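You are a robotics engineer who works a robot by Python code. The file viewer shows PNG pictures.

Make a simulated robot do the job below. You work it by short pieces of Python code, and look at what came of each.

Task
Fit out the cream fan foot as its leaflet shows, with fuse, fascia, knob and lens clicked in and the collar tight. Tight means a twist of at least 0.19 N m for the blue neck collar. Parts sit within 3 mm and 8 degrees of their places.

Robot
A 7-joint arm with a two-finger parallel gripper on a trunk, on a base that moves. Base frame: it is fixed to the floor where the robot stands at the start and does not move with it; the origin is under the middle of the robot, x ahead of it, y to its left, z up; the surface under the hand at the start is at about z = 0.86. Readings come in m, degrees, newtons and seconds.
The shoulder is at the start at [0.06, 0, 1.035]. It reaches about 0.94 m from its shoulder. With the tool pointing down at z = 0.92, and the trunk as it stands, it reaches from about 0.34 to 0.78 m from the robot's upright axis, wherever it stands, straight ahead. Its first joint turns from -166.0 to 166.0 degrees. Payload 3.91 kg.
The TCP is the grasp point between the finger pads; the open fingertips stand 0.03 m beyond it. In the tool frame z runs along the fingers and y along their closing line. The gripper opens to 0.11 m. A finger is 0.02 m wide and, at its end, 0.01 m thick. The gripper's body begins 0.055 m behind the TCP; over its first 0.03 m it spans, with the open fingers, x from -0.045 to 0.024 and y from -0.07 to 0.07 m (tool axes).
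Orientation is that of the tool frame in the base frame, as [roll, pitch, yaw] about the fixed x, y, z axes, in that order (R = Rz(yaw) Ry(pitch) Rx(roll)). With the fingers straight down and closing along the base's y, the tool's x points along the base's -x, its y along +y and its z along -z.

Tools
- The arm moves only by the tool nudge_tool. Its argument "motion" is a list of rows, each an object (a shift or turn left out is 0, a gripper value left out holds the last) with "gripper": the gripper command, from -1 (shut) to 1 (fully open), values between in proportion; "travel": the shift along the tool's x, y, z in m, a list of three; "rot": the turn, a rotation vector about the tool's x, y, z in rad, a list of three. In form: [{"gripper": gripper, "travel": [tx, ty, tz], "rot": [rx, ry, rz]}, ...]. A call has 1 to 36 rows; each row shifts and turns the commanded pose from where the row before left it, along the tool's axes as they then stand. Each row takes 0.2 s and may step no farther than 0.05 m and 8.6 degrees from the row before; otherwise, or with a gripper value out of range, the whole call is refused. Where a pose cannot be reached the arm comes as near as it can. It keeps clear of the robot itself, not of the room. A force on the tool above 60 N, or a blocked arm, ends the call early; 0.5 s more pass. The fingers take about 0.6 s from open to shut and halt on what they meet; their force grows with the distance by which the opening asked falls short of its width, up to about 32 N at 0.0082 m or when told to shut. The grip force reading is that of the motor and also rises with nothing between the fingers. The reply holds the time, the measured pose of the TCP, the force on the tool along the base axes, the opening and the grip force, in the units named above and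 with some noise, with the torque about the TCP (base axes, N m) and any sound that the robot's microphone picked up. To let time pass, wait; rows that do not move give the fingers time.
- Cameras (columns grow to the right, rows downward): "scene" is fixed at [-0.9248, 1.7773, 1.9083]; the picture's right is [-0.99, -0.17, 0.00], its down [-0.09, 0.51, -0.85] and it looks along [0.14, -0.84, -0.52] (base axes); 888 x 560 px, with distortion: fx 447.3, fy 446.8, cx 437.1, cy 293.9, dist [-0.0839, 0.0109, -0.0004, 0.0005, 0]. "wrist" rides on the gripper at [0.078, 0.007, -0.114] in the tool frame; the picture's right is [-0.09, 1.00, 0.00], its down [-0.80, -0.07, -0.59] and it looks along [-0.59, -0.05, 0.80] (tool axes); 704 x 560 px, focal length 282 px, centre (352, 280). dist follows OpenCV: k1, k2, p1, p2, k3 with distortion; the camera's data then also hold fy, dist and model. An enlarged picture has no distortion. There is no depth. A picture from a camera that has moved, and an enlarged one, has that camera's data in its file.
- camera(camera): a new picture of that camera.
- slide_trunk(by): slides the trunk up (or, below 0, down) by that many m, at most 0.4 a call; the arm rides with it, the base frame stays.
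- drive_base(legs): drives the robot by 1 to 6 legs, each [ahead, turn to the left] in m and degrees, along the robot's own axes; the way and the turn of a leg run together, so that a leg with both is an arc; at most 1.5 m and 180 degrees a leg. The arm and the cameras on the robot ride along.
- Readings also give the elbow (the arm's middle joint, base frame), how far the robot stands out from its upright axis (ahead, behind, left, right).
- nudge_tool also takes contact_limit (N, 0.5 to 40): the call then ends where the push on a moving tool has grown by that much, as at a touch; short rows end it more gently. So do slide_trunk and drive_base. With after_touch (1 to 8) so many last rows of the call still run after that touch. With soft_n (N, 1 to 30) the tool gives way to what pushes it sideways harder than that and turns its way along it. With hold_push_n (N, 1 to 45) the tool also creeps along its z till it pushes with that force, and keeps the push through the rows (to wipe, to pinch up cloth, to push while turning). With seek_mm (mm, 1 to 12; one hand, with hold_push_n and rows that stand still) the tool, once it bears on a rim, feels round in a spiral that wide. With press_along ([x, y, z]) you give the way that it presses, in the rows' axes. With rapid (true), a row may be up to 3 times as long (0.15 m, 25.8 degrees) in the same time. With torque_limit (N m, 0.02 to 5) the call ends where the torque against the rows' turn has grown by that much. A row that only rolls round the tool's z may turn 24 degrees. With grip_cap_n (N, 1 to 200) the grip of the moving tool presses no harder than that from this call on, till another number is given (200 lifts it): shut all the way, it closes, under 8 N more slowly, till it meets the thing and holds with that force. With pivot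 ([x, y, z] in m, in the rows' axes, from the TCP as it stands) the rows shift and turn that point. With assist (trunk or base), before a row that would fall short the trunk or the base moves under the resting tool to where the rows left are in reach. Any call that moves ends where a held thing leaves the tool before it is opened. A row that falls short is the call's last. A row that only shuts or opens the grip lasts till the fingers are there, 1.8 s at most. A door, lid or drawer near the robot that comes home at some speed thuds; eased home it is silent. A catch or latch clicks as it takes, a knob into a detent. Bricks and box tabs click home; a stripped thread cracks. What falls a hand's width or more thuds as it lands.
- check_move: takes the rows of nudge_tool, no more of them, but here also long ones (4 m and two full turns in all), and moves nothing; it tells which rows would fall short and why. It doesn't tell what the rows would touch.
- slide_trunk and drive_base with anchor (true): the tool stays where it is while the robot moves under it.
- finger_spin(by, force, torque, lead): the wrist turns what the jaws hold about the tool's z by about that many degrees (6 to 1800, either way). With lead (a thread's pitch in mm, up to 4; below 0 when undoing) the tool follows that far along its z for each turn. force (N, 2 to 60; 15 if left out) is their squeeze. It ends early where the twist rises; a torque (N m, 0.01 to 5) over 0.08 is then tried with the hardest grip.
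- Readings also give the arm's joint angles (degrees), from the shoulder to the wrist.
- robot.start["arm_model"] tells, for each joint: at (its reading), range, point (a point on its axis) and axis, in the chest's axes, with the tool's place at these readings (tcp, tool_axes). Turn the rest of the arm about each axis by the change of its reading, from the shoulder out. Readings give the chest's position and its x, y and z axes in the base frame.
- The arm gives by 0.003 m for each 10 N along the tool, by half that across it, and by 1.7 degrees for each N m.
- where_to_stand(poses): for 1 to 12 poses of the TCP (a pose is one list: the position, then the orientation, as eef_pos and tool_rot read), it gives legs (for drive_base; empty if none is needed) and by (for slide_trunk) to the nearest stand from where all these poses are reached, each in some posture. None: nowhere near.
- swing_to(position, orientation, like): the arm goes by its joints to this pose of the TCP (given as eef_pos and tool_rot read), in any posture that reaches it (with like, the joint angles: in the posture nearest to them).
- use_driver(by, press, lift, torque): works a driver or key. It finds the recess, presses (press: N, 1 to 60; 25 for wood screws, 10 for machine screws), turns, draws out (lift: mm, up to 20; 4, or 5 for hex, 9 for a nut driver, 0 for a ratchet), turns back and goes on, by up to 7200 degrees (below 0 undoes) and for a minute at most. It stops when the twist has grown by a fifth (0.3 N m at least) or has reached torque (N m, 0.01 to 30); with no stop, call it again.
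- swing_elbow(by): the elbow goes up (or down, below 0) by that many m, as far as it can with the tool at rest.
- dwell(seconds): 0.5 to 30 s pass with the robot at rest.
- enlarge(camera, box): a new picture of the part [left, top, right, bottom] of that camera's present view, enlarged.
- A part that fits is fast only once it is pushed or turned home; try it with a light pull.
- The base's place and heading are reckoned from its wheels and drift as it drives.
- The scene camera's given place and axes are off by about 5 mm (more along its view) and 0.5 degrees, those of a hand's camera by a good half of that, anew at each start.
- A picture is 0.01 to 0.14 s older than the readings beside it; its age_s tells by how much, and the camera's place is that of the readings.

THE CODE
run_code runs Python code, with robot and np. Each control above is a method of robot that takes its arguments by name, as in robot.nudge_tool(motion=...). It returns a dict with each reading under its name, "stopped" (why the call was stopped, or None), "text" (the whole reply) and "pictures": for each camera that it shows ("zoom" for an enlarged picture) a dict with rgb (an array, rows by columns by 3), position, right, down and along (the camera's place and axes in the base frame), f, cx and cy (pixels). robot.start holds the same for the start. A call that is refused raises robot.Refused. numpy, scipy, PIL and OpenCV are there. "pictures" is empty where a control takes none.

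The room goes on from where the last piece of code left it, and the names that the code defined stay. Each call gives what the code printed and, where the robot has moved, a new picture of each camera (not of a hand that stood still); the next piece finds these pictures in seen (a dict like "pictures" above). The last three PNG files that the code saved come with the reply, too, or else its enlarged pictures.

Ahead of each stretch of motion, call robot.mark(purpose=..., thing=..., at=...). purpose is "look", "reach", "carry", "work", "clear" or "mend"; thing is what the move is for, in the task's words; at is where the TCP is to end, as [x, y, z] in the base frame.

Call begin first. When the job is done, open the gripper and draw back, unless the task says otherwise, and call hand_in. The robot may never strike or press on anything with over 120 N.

Request:
begin()

```text
The code runs in /workdir/runs/start0.
clock: 0.0
eef_pos: [0.4411, -0.1781, 1.1606]
tool_rot: [180.0, 0.0, 180.0]
ft_force: [-0.1, 0.2, -0.4]
torque: [0.0, -0.01, 0.02]
gripper_width: 0.11
finger_force: 0.1
joint angles: [13.3, 5.3, -12.7, 98.2, 1.2, 76.7, -26.1]
elbow: [0.1274, -0.0263, 1.4104]
trunk travel left (down, up): [-0.48, 0.13]
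robot x, y, heading: [0.0013, 0.0008, -0.2]
stands out: [0.494, 0.25, 0.258, 0.258]
chest position: [-0.001, 0.0002, 1.0341]
chest axes: [[1.0, 0.0, 0.0], [0.0, 1.0, 0.0], [0.0, 0.0, 1.0]]
at 0 s; pictures: scene, wrist
```

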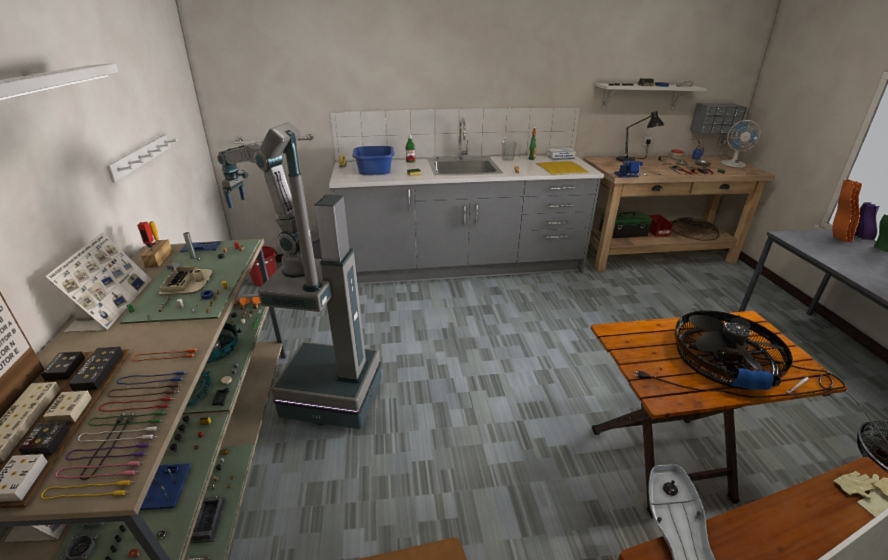

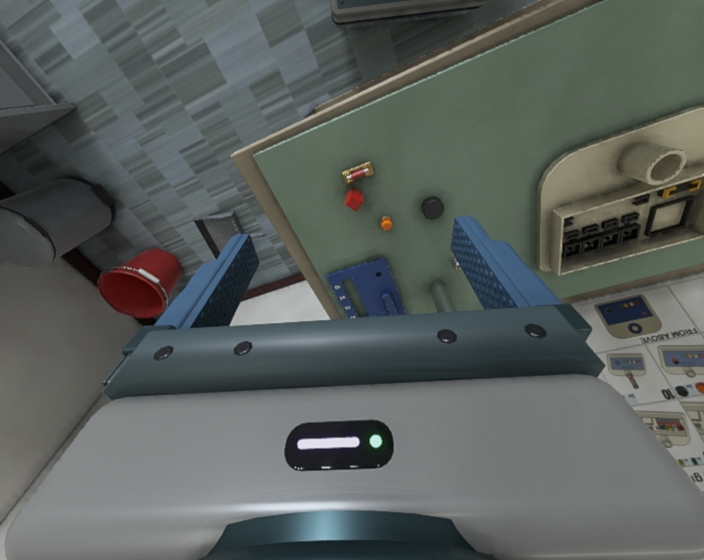

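```python
print(robot.start.keys())
print(robot.start['arm_model'])
for k,v in robot.start['pictures'].items():
    print(k,{a:b for a,b in v.items() if a!='rgb'})
from PIL import Image
r=robot.enlarge(camera='scene',box=[40,220,170,340]); Image.fromarray(r['pictures']['zoom']['rgb']).save('a.png')
print(r['text'])
r=robot.enlarge(camera='scene',box=[130,210,280,330]); Image.fromarray(r['pictures']['zoom']['rgb']).save('b.png')
r=robot.enlarge(camera='wrist',box=[300,130,480,320]); Image.fromarray(r['pictures']['zoom']['rgb']).save('c.png')
```

```text
dict_keys(['stopped', 'text', 'clock', 'eef_pos', 'tool_rot', 'ft_force', 'torque', 'gripper_width', 'finger_force', 'joint angles', 'elbow', 'trunk travel left (down, up)', 'robot x, y, heading', 'stands out', 'chest position', 'chest axes', 'pictures', 'arm_model'])
{'at': [13.26, 5.27, -12.66, 98.18, 1.19, 76.68, -26.14], 'range': [[-164.0, 164.0], [-84.0, 118.0], [-147.0, 147.0], [2.0, 147.0], [-164.0, 164.0], [-115.0, 115.0], [-172.0, 172.0]], 'point': [[0.06, 0.0, -0.1599], [0.06, 0.0, 0.0001], [0.0702, -0.0024, 0.1136], [0.1278, -0.0245, 0.3751], [0.2338, -0.0757, 0.386], [0.4417, -0.1777, 0.3312], [0.4417, -0.1777, 0.2612]], 'axis': [[0.0, 0.0, -1.0], [0.2294, 0.9733, 0.0], [0.0894, -0.0211, 0.9958], [0.4362, 0.8996, -0.0201], [0.8736, -0.4287, -0.2304], [0.4406, 0.8977, 0.0001], [0.0, 0.0001, -1.0]], 'slides': [False, False, False, False, False, False, False], 'tcp': [0.4417, -0.1777, 0.1262], 'tool_axes': [[-1.0, 0.0, 0.0], [0.0, 1.0, 0.0001], [0.0, 0.0001, -1.0]]}
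scene {'position': array([-0.9248,  1.7773,  1.9083]), 'right': array([-0.9863, -0.1653,  0.    ]), 'down': array([-0.0862,  0.5144, -0.8532]), 'along': array([ 0.141 , -0.8415, -0.5215]), 'f': 447.3, 'cx': 437.1, 'cy': 293.9, 'fy': 446.8, 'dist': array([-0.0839,  0.0109, -0.0004,  0.0005,  0.    ]), 'model': 'radial', 'age_s': 0.023}
wrist {'position': array([ 0.3647, -0.1704,  1.2758]), 'right': array([8.690e-02, 9.962e-01, 8.000e-04]), 'down': array([ 0.8016, -0.0704,  0.5937]), 'along': array([ 0.5915, -0.0511, -0.8046]), 'f': 282.4, 'cx': 352.0, 'cy': 280.0, 'age_s': 0.041}
4.35 times; it has an f, cx and cy of its own
at 0 s; pictures: a.png, b.png, c.png
```

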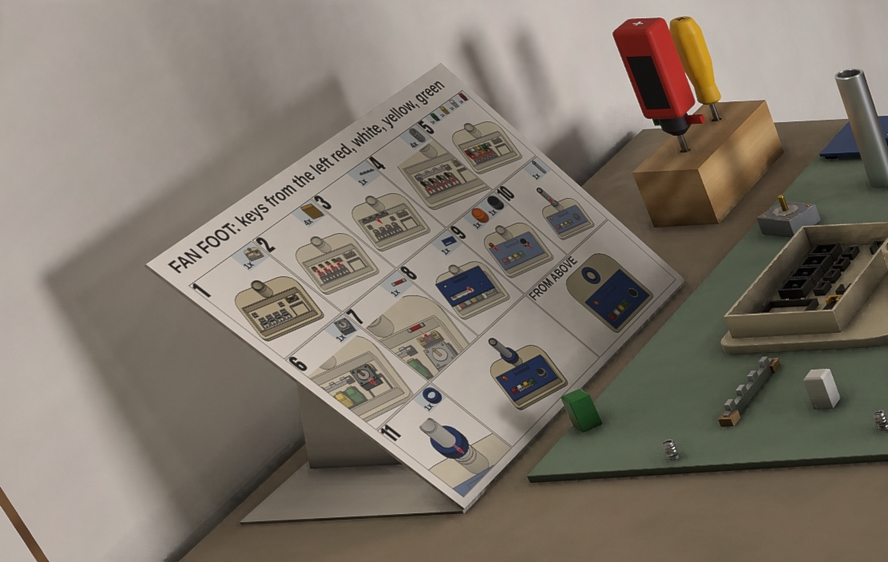

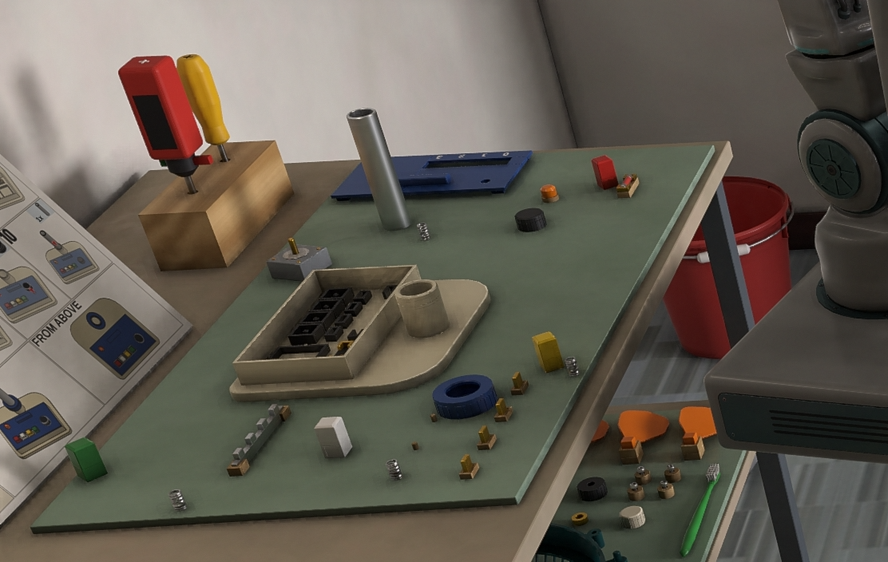

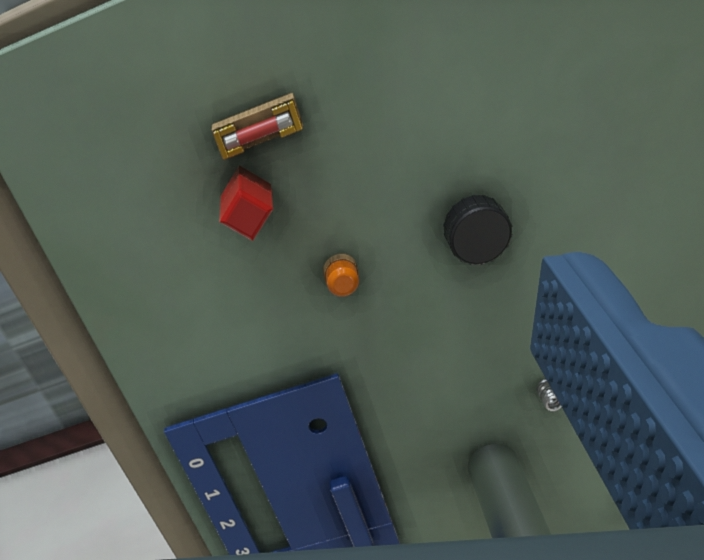

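```python
def Z(cam,box,name,scale=1):
    r=robot.enlarge(camera=cam,box=box); p=r['pictures']['zoom']
    im=Image.fromarray(p['rgb'])
    if scale!=1: im=im.resize((int(im.width*scale),int(im.height*scale)),Image.LANCZOS)
    im.save(name); print(r['text']); return p
p1=Z('scene',[50,240,130,290],'a.png',1.5)
p2=Z('scene',[80,235,160,285],'b.png',1.5)
p3=Z('scene',[65,280,145,332],'c.png',1.5)
```

```text
9.41 times; it has an f, cx and cy of its own
9.65 times; it has an f, cx and cy of its own
9.56 times; it has an f, cx and cy of its own
at 0 s; pictures: a.png, b.png, c.png
```

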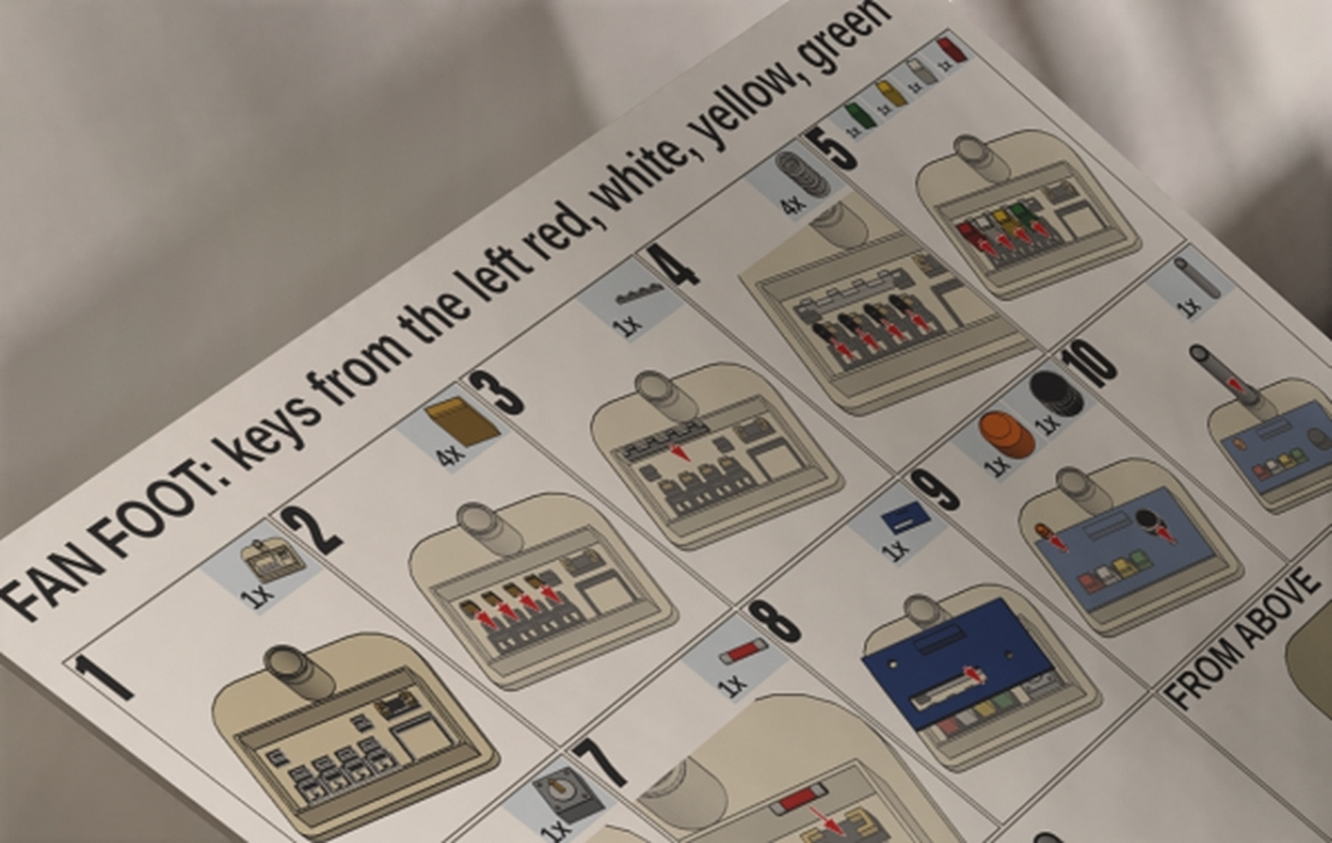

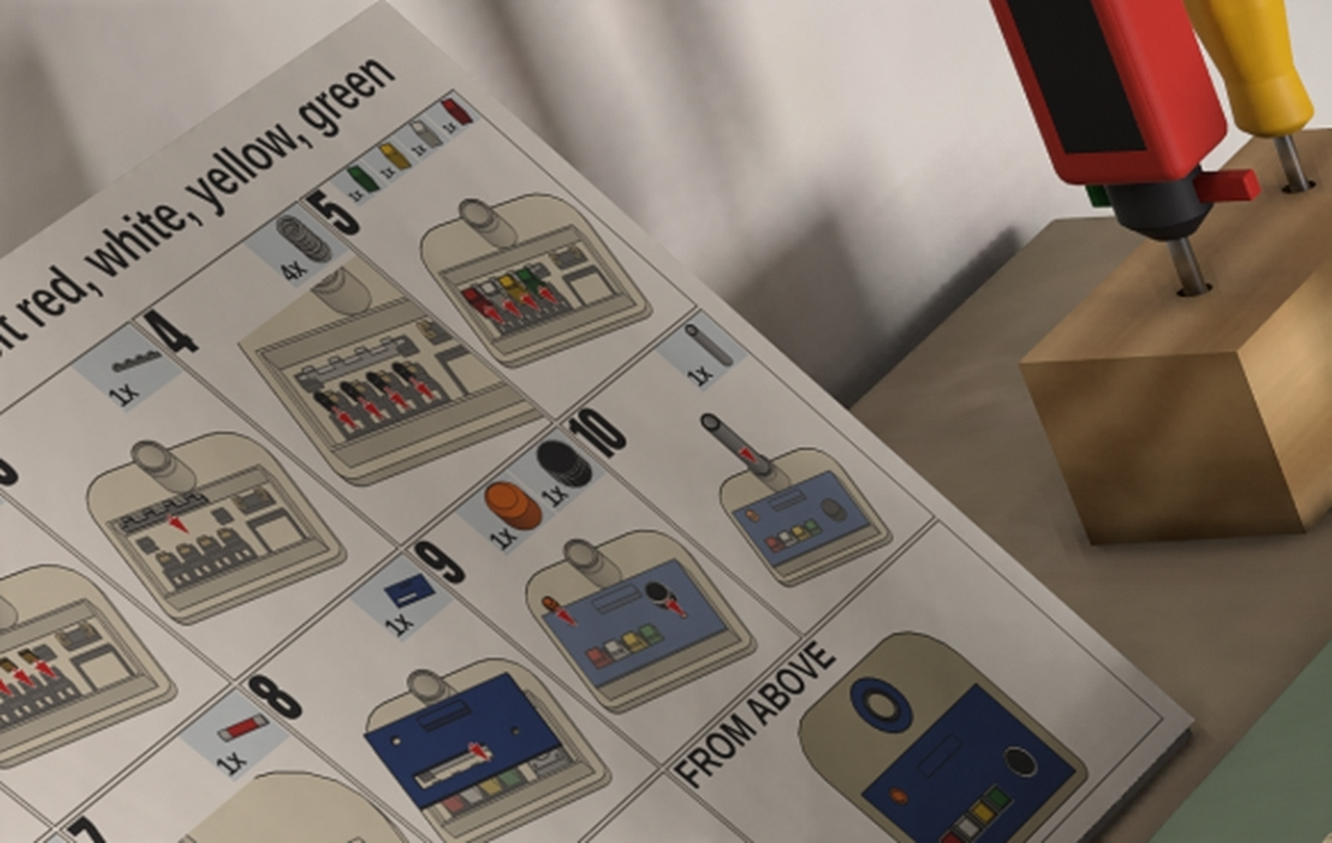

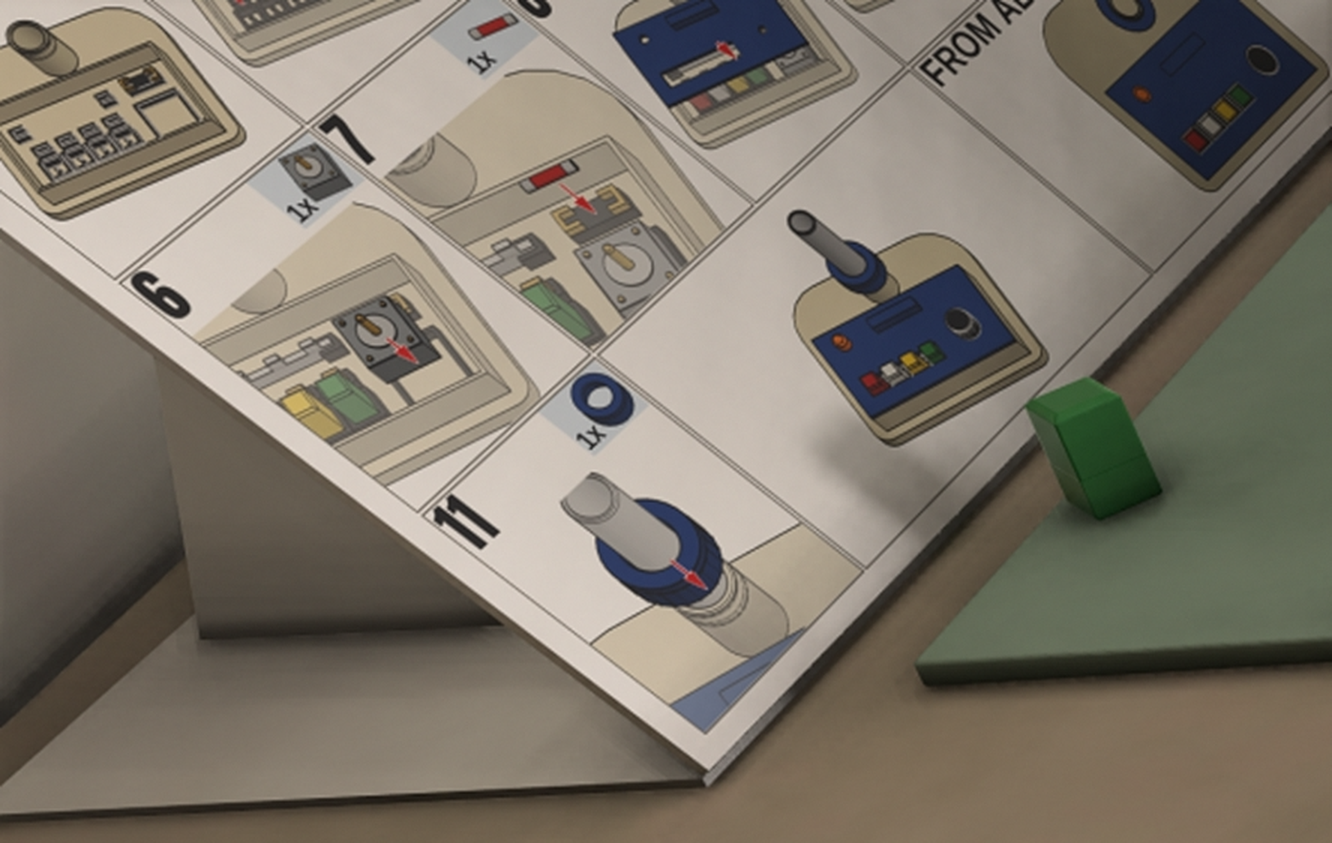

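```python
p1=Z('scene',[160,255,220,305],'a.png',1.5)
p2=Z('scene',[190,275,245,315],'b.png',1.5)
p3=Z('wrist',[530,100,704,290],'c.png',1.5)
```

```text
10.85 times; it has an f, cx and cy of its own
13.49 times; it has an f, cx and cy of its own
2.95 times; it has an f, cx and cy of its own
at 0 s; pictures: a.png, b.png, c.png
```

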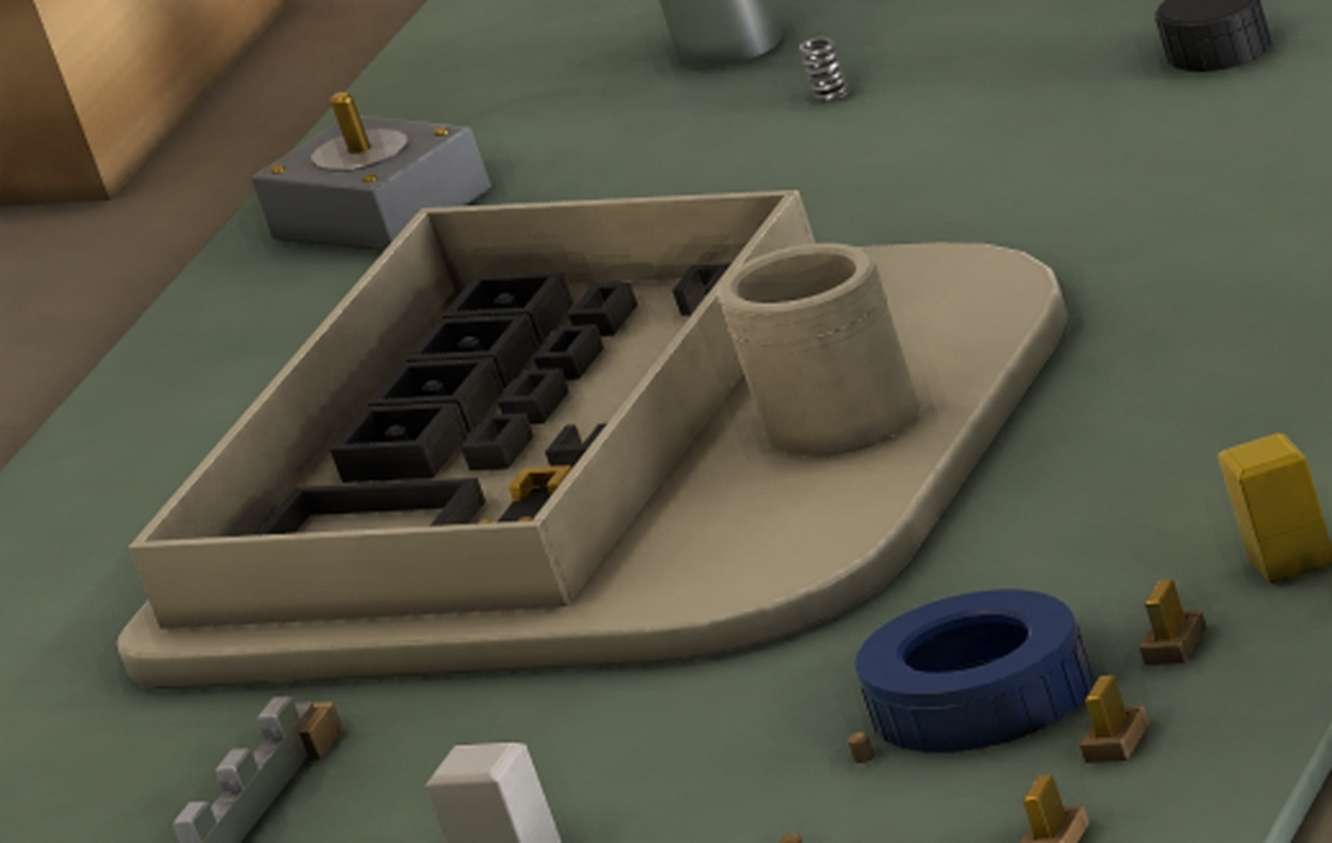

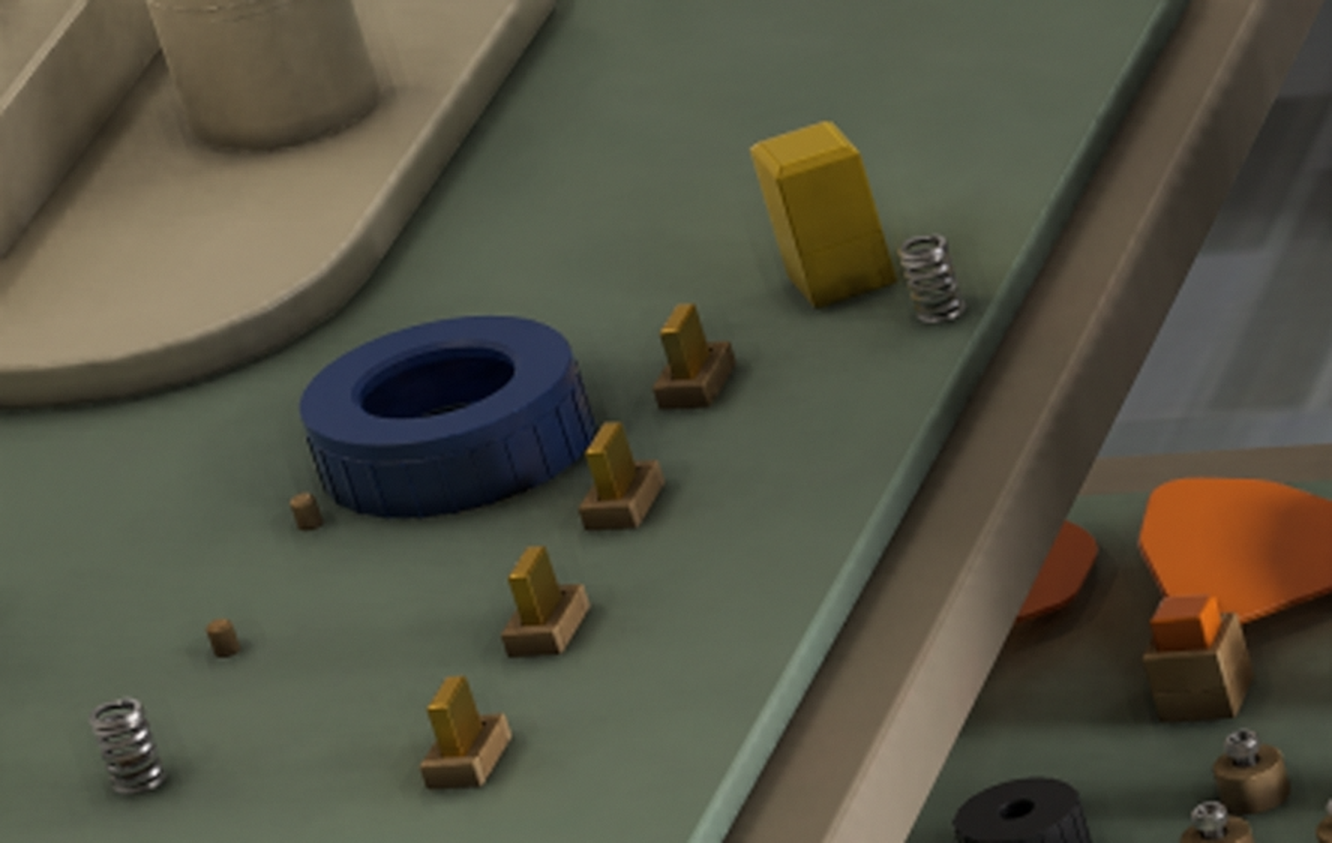

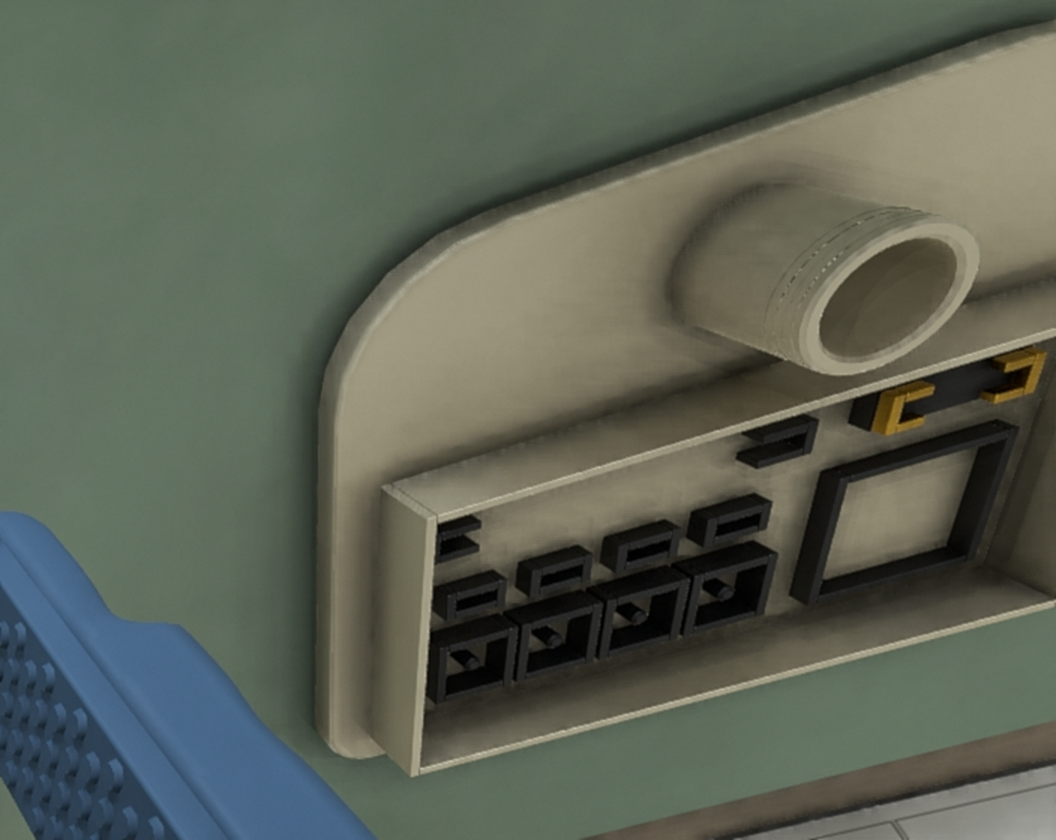

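```python
p1=Z('scene',[125,285,205,330],'a.png',1.5)
p2=Z('scene',[170,225,255,270],'b.png',1.5)
p3=Z('wrist',[560,280,704,480],'c.png',1.5)
```

```text
10.04 times; it has an f, cx and cy of its own
9.71 times; it has an f, cx and cy of its own
2.80 times; it has an f, cx and cy of its own
at 0 s; pictures: a.png, b.png, c.png
```

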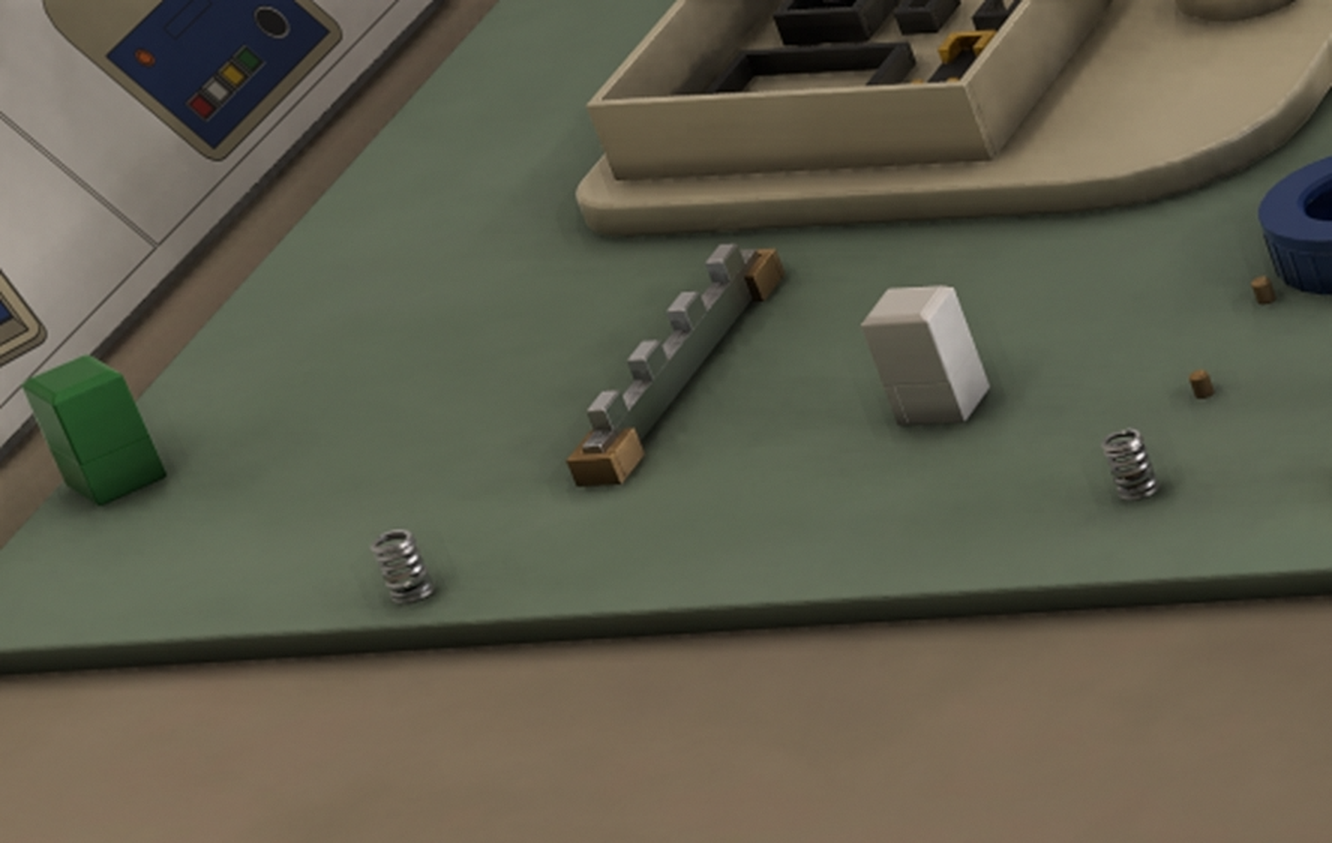

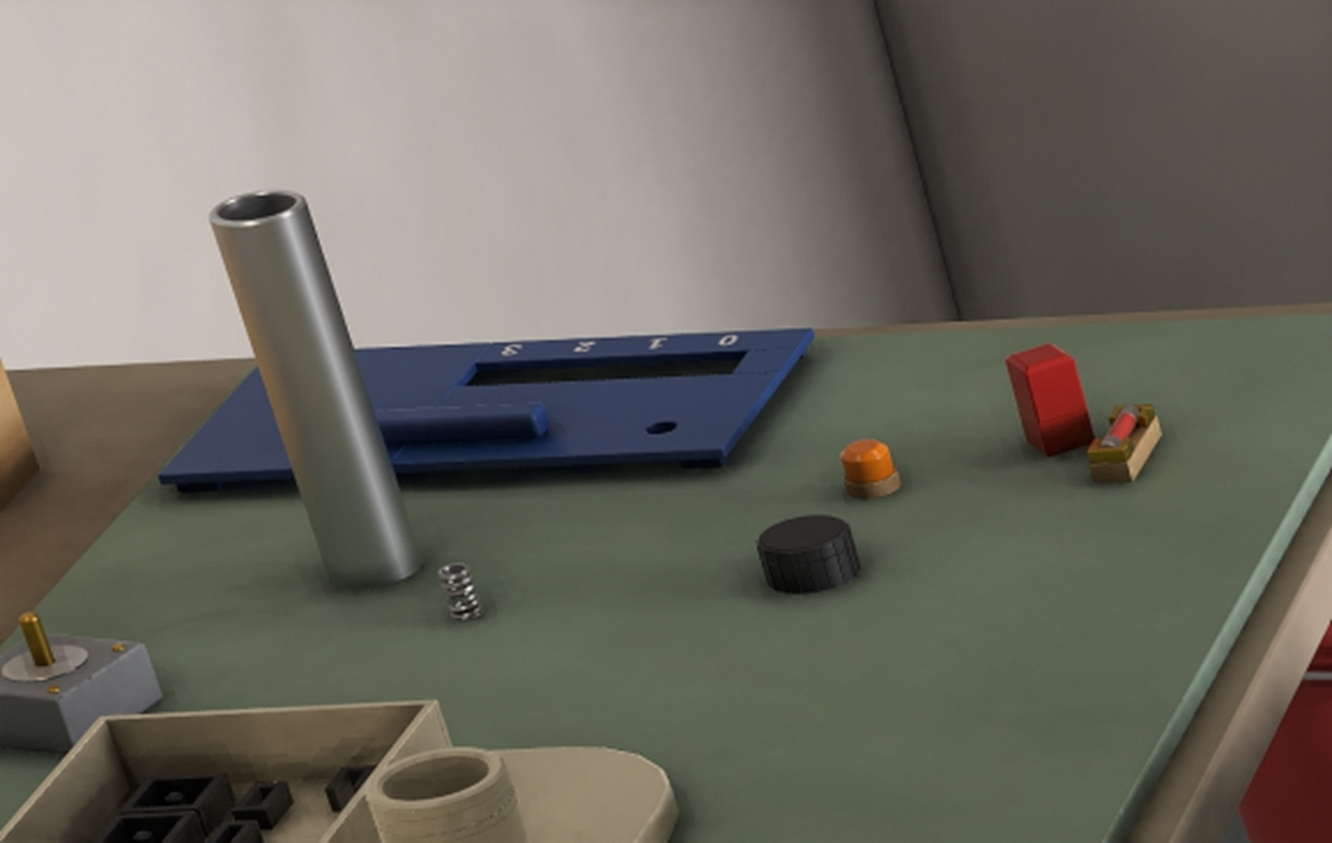

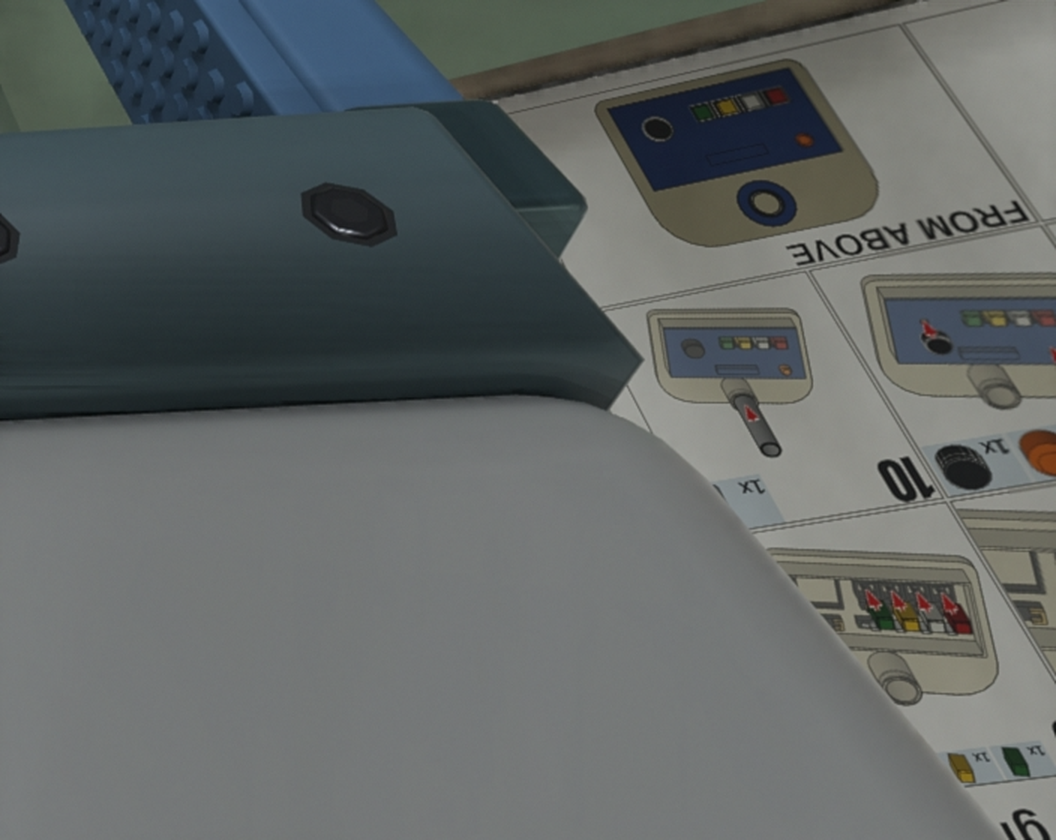

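```python
import cv2, pickle, os
from scipy.spatial.transform import Rotation as Rot
from scipy.optimize import least_squares
np.set_printoptions(precision=4,suppress=True,linewidth=150)
def ray(p,u,v):
    if 'dist' in p and p.get('dist') is not None:
        K=np.array([[p['f'],0,p['cx']],[0,p.get('fy',p['f']),p['cy']],[0,0,1]])
        x,y=cv2.undistortPoints(np.array([[[u,v]]],float),K,np.array(p['dist'],float))[0,0]
    else:
        x=(u-p['cx'])/p['f']; y=(v-p['cy'])/p.get('fy',p['f'])
    d=np.array(p['along'])+x*np.array(p['right'])+y*np.array(p['down'])
    return np.array(p['position'],float),d/np.linalg.norm(d)
def onz(p,u,v,z):
    o,d=ray(p,u,v); return o+d*(z-o[2])/d[2]
def proj(p,X):
    X=np.atleast_2d(X)-np.array(p['position']); z=X@np.array(p['along'])
    x=X@np.array(p['right'])/z; y=X@np.array(p['down'])/z
    if p.get('dist') is not None:
        k1,k2,p1,p2,k3=p['dist']; r2=x*x+y*y; g=1+k1*r2+k2*r2**2+k3*r2**3
        x,y=x*g+2*p1*x*y+p2*(r2+2*x*x), y*g+p1*(r2+2*y*y)+2*p2*x*y
    return np.c_[p['f']*x+p['cx'],p.get('fy',p['f'])*y+p['cy']]
def tri(*obs):
    A=np.zeros((3,3));b=np.zeros(3);rs=[]
    for p,u,v in obs:
        o,d=ray(p,u,v);M=np.eye(3)-np.outer(d,d);A+=M;b+=M@o;rs.append((o,M))
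    X=np.linalg.solve(A,b); return X,[round(float(np.linalg.norm(M@(X-o))*1000),2) for o,M in rs]
PICS={}
def Z(cam,box,name,scale=1,key=None):
    r=robot.enlarge(camera=cam,box=[int(round(b)) for b in box]); p=dict(r['pictures']['zoom'])
    if scale!=1:
        im=Image.fromarray(p['rgb']); im=im.resize((int(im.width*scale),int(im.height*scale)),Image.LANCZOS)
        p['rgb']=np.array(im); p['f']*=scale; p['cx']=(p['cx']+.5)*scale-.5; p['cy']=(p['cy']+.5)*scale-.5
        if 'fy' in p: p['fy']*=scale
    if name: Image.fromarray(p['rgb']).save(name)
    if key: PICS[key]=p
    return p
S1=Z('scene',[160,255,220,305],None,1.5)
S2=Z('scene',[190,275,245,315],None,1.5)
S3=Z('scene',[125,285,205,330],None,1.5)
S4=Z('scene',[170,225,255,270],None,1.5)
W1=Z('wrist',[530,100,704,290],None,1.5)
W2=Z('wrist',[300,130,480,320],None,1)
print({a:b for a,b in S1.items() if a!='rgb'})
print({a:b for a,b in W1.items() if a!='rgb'})
print('box corner near -y, socket side',tri((S1,797,191),(W1,384,487)))
print('box corner -y far',tri((S1,423,209),(W1,415,774)))
print('socket top',tri((S1,797,277),(W1,888,298)))
print('pin0',tri((S1,505,297),(W1,474,662)))
print('pin3',tri((S1,397,430),(W1,726,594)))
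print('knob',tri((S4,805,532),(W2,478,234)))
print('lens',tri((S4,866,446),(W2,342,283)))
print('red',tri((S4,1037,355),(W2,245,215)))
print('fascia hole',tri((S4,661,428),(W2,318,426)))
print('fascia c',tri((S4,724,456),(W2,340,377)),tri((S4,812,329),(W2,166,427)))
```

```text
{'position': array([-0.9248,  1.7773,  1.9083]), 'right': array([-0.9863, -0.1653,  0.    ]), 'down': array([-0.0862,  0.5144, -0.8532]), 'along': array([ 0.141 , -0.8415, -0.5215]), 'f': 7279.5, 'cx': 4804.6, 'cy': 655.3, 'age_s': 0.023}
{'position': array([ 0.3647, -0.1704,  1.2758]), 'right': array([0.0869, 0.9962, 0.0008]), 'down': array([ 0.8016, -0.0704,  0.5937]), 'along': array([ 0.5915, -0.0511, -0.8046]), 'f': 1248.3000000000002, 'cx': -500.0, 'cy': 796.0, 'age_s': 0.041}
box corner near -y, socket side (array([0.5486, 0.0966, 0.9038]), [5.86, 5.86])
box corner -y far (array([0.6496, 0.1327, 0.9116]), [1.42, 1.42])
socket top (array([0.4853, 0.1867, 0.9322]), [1.1, 1.1])
pin0 (array([0.6151, 0.1508, 0.8949]), [1.05, 1.05])
pin3 (array([0.5946, 0.2256, 0.8947]), [1.6, 1.6])
knob (array([ 0.5326, -0.0688,  0.8896]), [0.65, 0.65])
lens (array([ 0.5518, -0.1356,  0.8902]), [1.47, 1.47])
red (array([ 0.5059, -0.1805,  0.9087]), [0.58, 0.58])
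fascia hole (array([ 0.6439, -0.1499,  0.8835]), [1.39, 1.39])
fascia c (array([ 0.6121, -0.1369,  0.8813]), [2.33, 2.33]) (array([ 0.6379, -0.2371,  0.8837]), [0.47, 0.47])
at 0 s; pictures: 017_zoom.png, 018_zoom.png, 019_zoom.png
```

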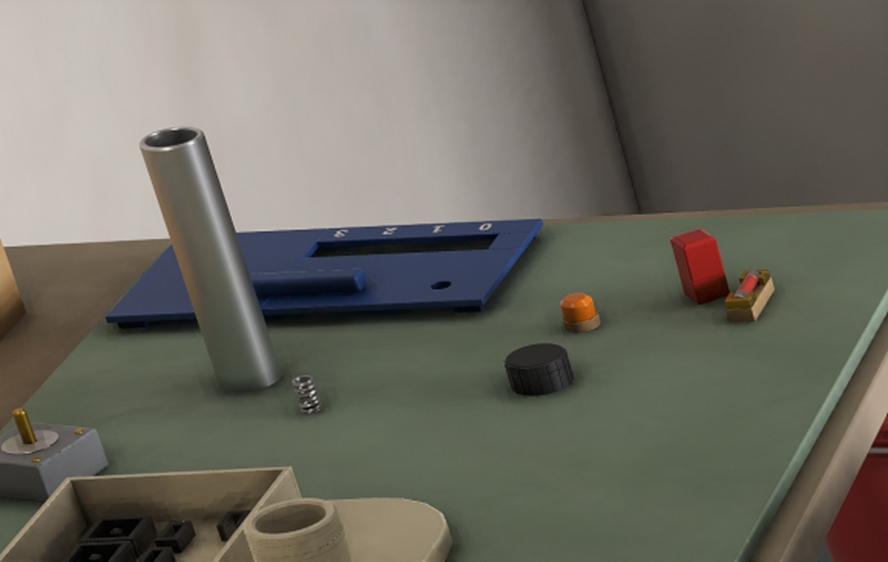

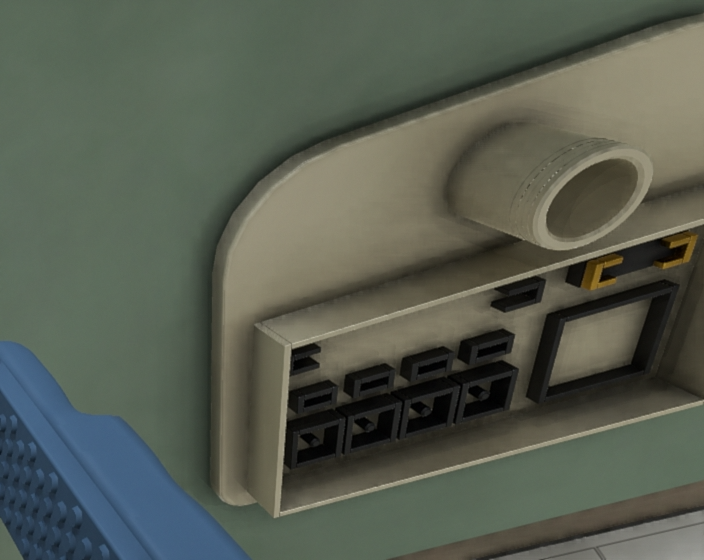

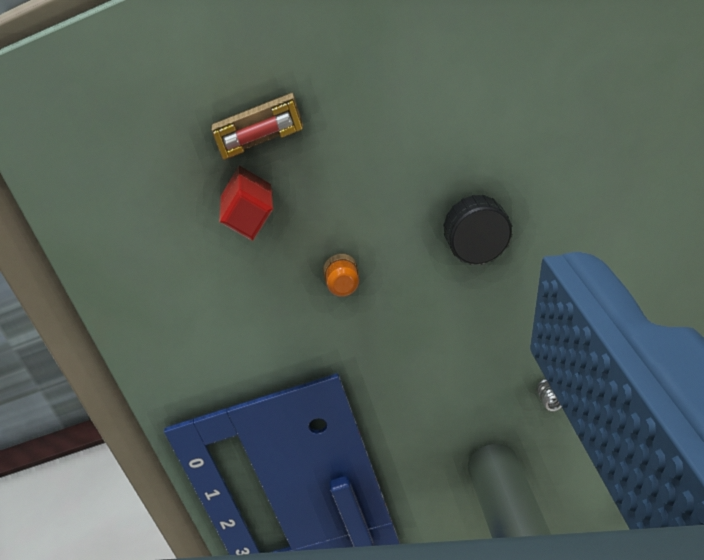

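```python
zm=0.872
D={'c1':(S2,693,385),'c2':(S2,622,505),'c3':(S2,545,630),'c4':(S2,466,762),'collar':(S2,452,460),'yellow':(S2,838,282),'sp_a':(S2,940,312),'sp_b':(S2,137,780),
'peg1':(S2,308,522),'peg2':(S2,226,650),'sp_c':(S3,412,592),'white':(S3,942,405),'green':(S3,118,478),'bar0':(S3,605,470),'bar1':(S3,755,285),
'sp_d':(S4,465,612),'tube':(S4,372,566),'timer':(S1,385,215),'knob':(S4,812,570),'lens':(S4,872,487),'red':(S4,1058,440),'fuse':(S4,1125,462),
'matc':(S3,10,650),'matc2':(S3,1320,570)}
for k,(p,u,v) in D.items(): print(k,onz(p,u,v,zm))
S0=robot.start['pictures']['scene']
for k,(u,v) in {'leaf_bl':(105,329),'leaf_br':(151,280),'block':(155,262)}.items(): print(k,onz(S0,u,v,0.868))
for k,(u,v) in {'boxc1':(797,191),'boxc2':(423,209),'boxc3':(131,547),'boxc4':(536,526)}.items(): print(k,onz(S1,u,v,0.911))
```

```text
c1 [0.3369 0.2641 0.872 ]
c2 [0.3229 0.3122 0.872 ]
c3 [0.3095 0.3602 0.872 ]
c4 [0.2956 0.4086 0.872 ]
collar [0.3701 0.3015 0.872 ]
yellow [0.3308 0.2181 0.872 ]
sp_a [0.3008 0.2264 0.872 ]
sp_b [0.3582 0.4258 0.872 ]
peg1 [0.3853 0.3296 0.872 ]
peg2 [0.371  0.3783 0.872 ]
sp_c [0.5196 0.5029 0.872 ]
white [0.4396 0.3959 0.872 ]
green [0.6401 0.467  0.872 ]
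bar0 [0.5099 0.4411 0.872 ]
bar1 [0.535  0.3475 0.872 ]
sp_d [ 0.6374 -0.0232  0.872 ]
tube [ 0.6922 -0.0502  0.872 ]
timer [0.7183 0.0742 0.872 ]
knob [ 0.5368 -0.0731  0.872 ]
lens [ 0.5542 -0.138   0.872 ]
red [ 0.5093 -0.1854  0.872 ]
fuse [ 0.475  -0.1723  0.872 ]
matc [0.6055 0.5447 0.872 ]
matc2 [0.2844 0.4529 0.872 ]
leaf_bl [0.6628 0.6005 0.868 ]
leaf_br [0.7554 0.2018 0.868 ]
block [0.8722 0.0272 0.868 ]
boxc1 [0.5474 0.1048 0.911 ]
boxc2 [0.648  0.1331 0.911 ]
boxc3 [0.5953 0.3209 0.911 ]
boxc4 [0.4951 0.2928 0.911 ]
at 0 s; pictures: none, as the robot has not moved
```

```python
from scipy.spatial.transform import Slerp
from scipy.interpolate import CubicSpline, PchipInterpolator
ST={'r':robot.start,'g':1.0}
LOG=[]
def Rof(rpy): return Rot.from_euler('xyz',rpy,degrees=True)
def Rd(psi): return Rof([180,0,psi])
def cur(): return np.array(ST['r']['eef_pos'],float),Rof(ST['r']['tool_rot'])
def g_of(w): return float(np.clip(w/0.11*2-1,-1,1))
def rows_from(p0,R0,poses,grips=None):
    rows=[];p,R=p0,R0
    for i,(q,Q) in enumerate(poses):
        row={'travel':[float(x) for x in R.inv().apply(q-p)],'rot':[float(x) for x in (R.inv()*Q).as_rotvec()]}
        if grips is not None and grips[i] is not None: row['gripper']=float(grips[i])
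        rows.append(row);p,R=q,Q
    return rows
def show(r):
    print({k:r[k] for k in ['stopped','clock','eef_pos','tool_rot','ft_force','torque','gripper_width','finger_force','joint angles'] if k in r})
def upd(r,verbose=True):
    if 'eef_pos' in r: ST['r']=r
    LOG.append({k:v for k,v in r.items() if k!='pictures'})
    if verbose:
        t=r['text']; 
        print(' | '.join(l for l in t.split('\n') if not l.startswith(('elbow','trunk travel','robot x','stands out','chest'))))
    return r
p0,R0=cur()
for nm,(q,psi) in {'c1':([.337,.264,.91],285.7),'c4':([.296,.409,.91],285.7),'slot':([.6,.15,.92],285.7),'green':([.64,.467,.92],285.7),'green2':([.64,.467,.92],195.7),'spc':([.52,.503,.91],195.7),'timer':([.718,.074,.91],195.7),'tube':([.692,-.05,1.12],195.7),'fascia':([.69,-.14,.91],195.7)}.items():
    rows=rows_from(p0,R0,[(np.array([q[0],q[1],1.05]),Rd(psi)),(np.array(q),Rd(psi))])
    print(nm,robot.check_move(motion=rows)['text'])
```

```text
c1 every row is in reach
c4 every row is in reach
slot every row is in reach
green would fall short: row 1, 2 (row 1: the arm is stretched; short by 0.06 m and 10.0 degrees; no clear posture reaches the last pose from here; it does with the base 0.1 m ahead and 0.0 to the left; it does with the tool turned by [8.0, -29.0, 0.0] degrees about the base axes; with assist the robot looks for a place from which the rows are in reach)
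green2 would fall short: row 1, 2 (row 1: the arm is stretched; short by 0.061 m and 1.0 degrees; no clear posture reaches the last pose from here; it does with the base 0.1 m ahead and 0.0 to the left; it does with the tool turned by [26.0, -15.0, 0.0] degrees about the base axes; with assist the robot looks for a place from which the rows are in reach)
spc every row is in reach
timer every row is in reach
tube every row is in reach
fascia every row is in reach
at 0 s; pictures: scene, wrist
```

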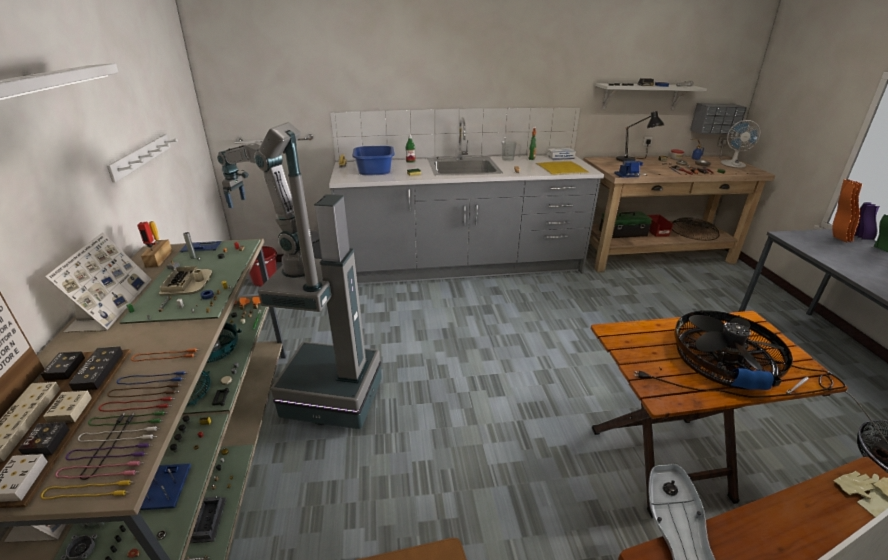

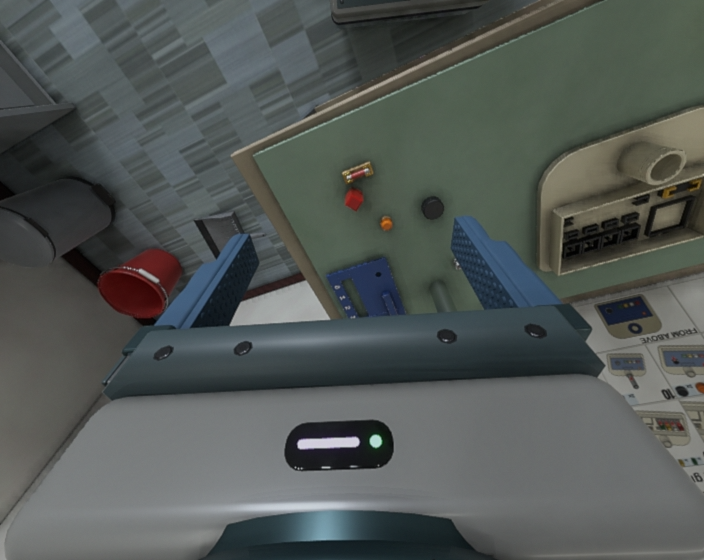

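```python
import time
def mosaic(cam,box,k=6,key=None):
    W,H=(704,560) if cam=='wrist' else (888,560)
    tw,th=int(W/k),int(H/k)
    l,t,r_,b=box; tiles=[]
    nx=max(1,int(np.ceil((r_-l-4)/(tw-4)))); ny=max(1,int(np.ceil((b-t-4)/(th-4))))
    if cam=='scene': nx+=1;ny+=1
    for y in np.linspace(t,max(t,b-th),ny):
        for x in np.linspace(l,max(l,r_-tw),nx):
            x0=int(min(round(x),W-tw));y0=int(min(round(y),H-th))
            rr=robot.enlarge(camera=cam,box=[x0,y0,x0+tw,y0+th]); tiles.append(rr['pictures']['zoom'])
    F=(282.4 if cam=='wrist' else 447.3)*k
    xs=[];ys=[]
    for q in tiles:
        h,w=q['rgb'].shape[:2]
        xs+= [(0-q['cx'])/q['f'],(w-1-q['cx'])/q['f']]; ys+=[(0-q['cy'])/q['f'],(h-1-q['cy'])/q['f']]
    cx=-min(xs)*F; cy=-min(ys)*F; Wm=int((max(xs)-min(xs))*F); Hm=int((max(ys)-min(ys))*F)
    out=np.zeros((Hm,Wm,3),np.uint8)
    for q in tiles:
        s=F/q['f']; M=np.array([[s,0,cx-s*q['cx']],[0,s,cy-s*q['cy']]])
        im=cv2.warpAffine(q['rgb'],M,(Wm,Hm),flags=cv2.INTER_CUBIC,borderMode=cv2.BORDER_REPLICATE)
        m=cv2.warpAffine(np.ones(q['rgb'].shape[:2],np.uint8),M,(Wm,Hm),flags=cv2.INTER_NEAREST)
        out[m>0]=im[m>0]
    p={'rgb':out,'f':F,'cx':cx,'cy':cy,'cam':cam}
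    for a in ['position','right','down','along']: p[a]=np.mean([q[a] for q in tiles],0)
    p['spread']=np.std([q['position'] for q in tiles],0)
    p['eef']=np.array(ST['r']['eef_pos']);p['rot']=np.array(ST['r']['tool_rot']);p['w']=ST['r']['gripper_width']
    if key: PICS[key]=p
    return p
def crop(p,box,scale=1,name=None,gain=1.0,gamma=1.0):
    l,t,r_,b=[int(round(x)) for x in box]
    M=np.array([[scale,0,-l*scale],[0,scale,-t*scale]],float)
    im=cv2.warpAffine(p['rgb'],M,(int((r_-l)*scale),int((b-t)*scale)),flags=cv2.INTER_CUBIC if scale>=1 else cv2.INTER_AREA)
    if gain!=1 or gamma!=1: im=np.clip(255*(im/255.*gain)**gamma,0,255).astype(np.uint8)
    q=dict(p);q['rgb']=im;q['f']=p['f']*scale;q['cx']=(p['cx']-l)*scale;q['cy']=(p['cy']-t)*scale
    if name: Image.fromarray(im).save(name)
    return q
t0=time.time()
M0=mosaic('wrist',[200,100,704,340],6,'w0'); print(time.time()-t0,M0['rgb'].shape,M0['spread'])
MS=mosaic('scene',[110,215,275,335],6,'s0'); print(time.time()-t0,MS['rgb'].shape)
r=robot.enlarge(camera='wrist',box=[300,130,417,223]); print(r.keys(), {a:b for a,b in r['pictures']['zoom'].items() if a!='rgb'})
crop(M0,[0,0,M0['rgb'].shape[1],M0['rgb'].shape[0]],0.5,'a.png')
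crop(MS,[0,0,MS['rgb'].shape[1],MS['rgb'].shape[0]],1,'b.png');
```

```text
23.1893367767334 (1439, 3023, 3) [0. 0. 0.]
38.860514402389526 (784, 1079, 3)
dict_keys(['stopped', 'text', '6.02 times; it has an f, cx and cy of its own', 'pictures']) {'position': array([ 0.3647, -0.1704,  1.2758]), 'right': array([0.0869, 0.9962, 0.0008]), 'down': array([ 0.8016, -0.0704,  0.5937]), 'along': array([ 0.5915, -0.0511, -0.8046]), 'f': 1699.0, 'cx': 312.9, 'cy': 902.8, 'age_s': 0.041}
at 0 s; pictures: a.png, b.png
```

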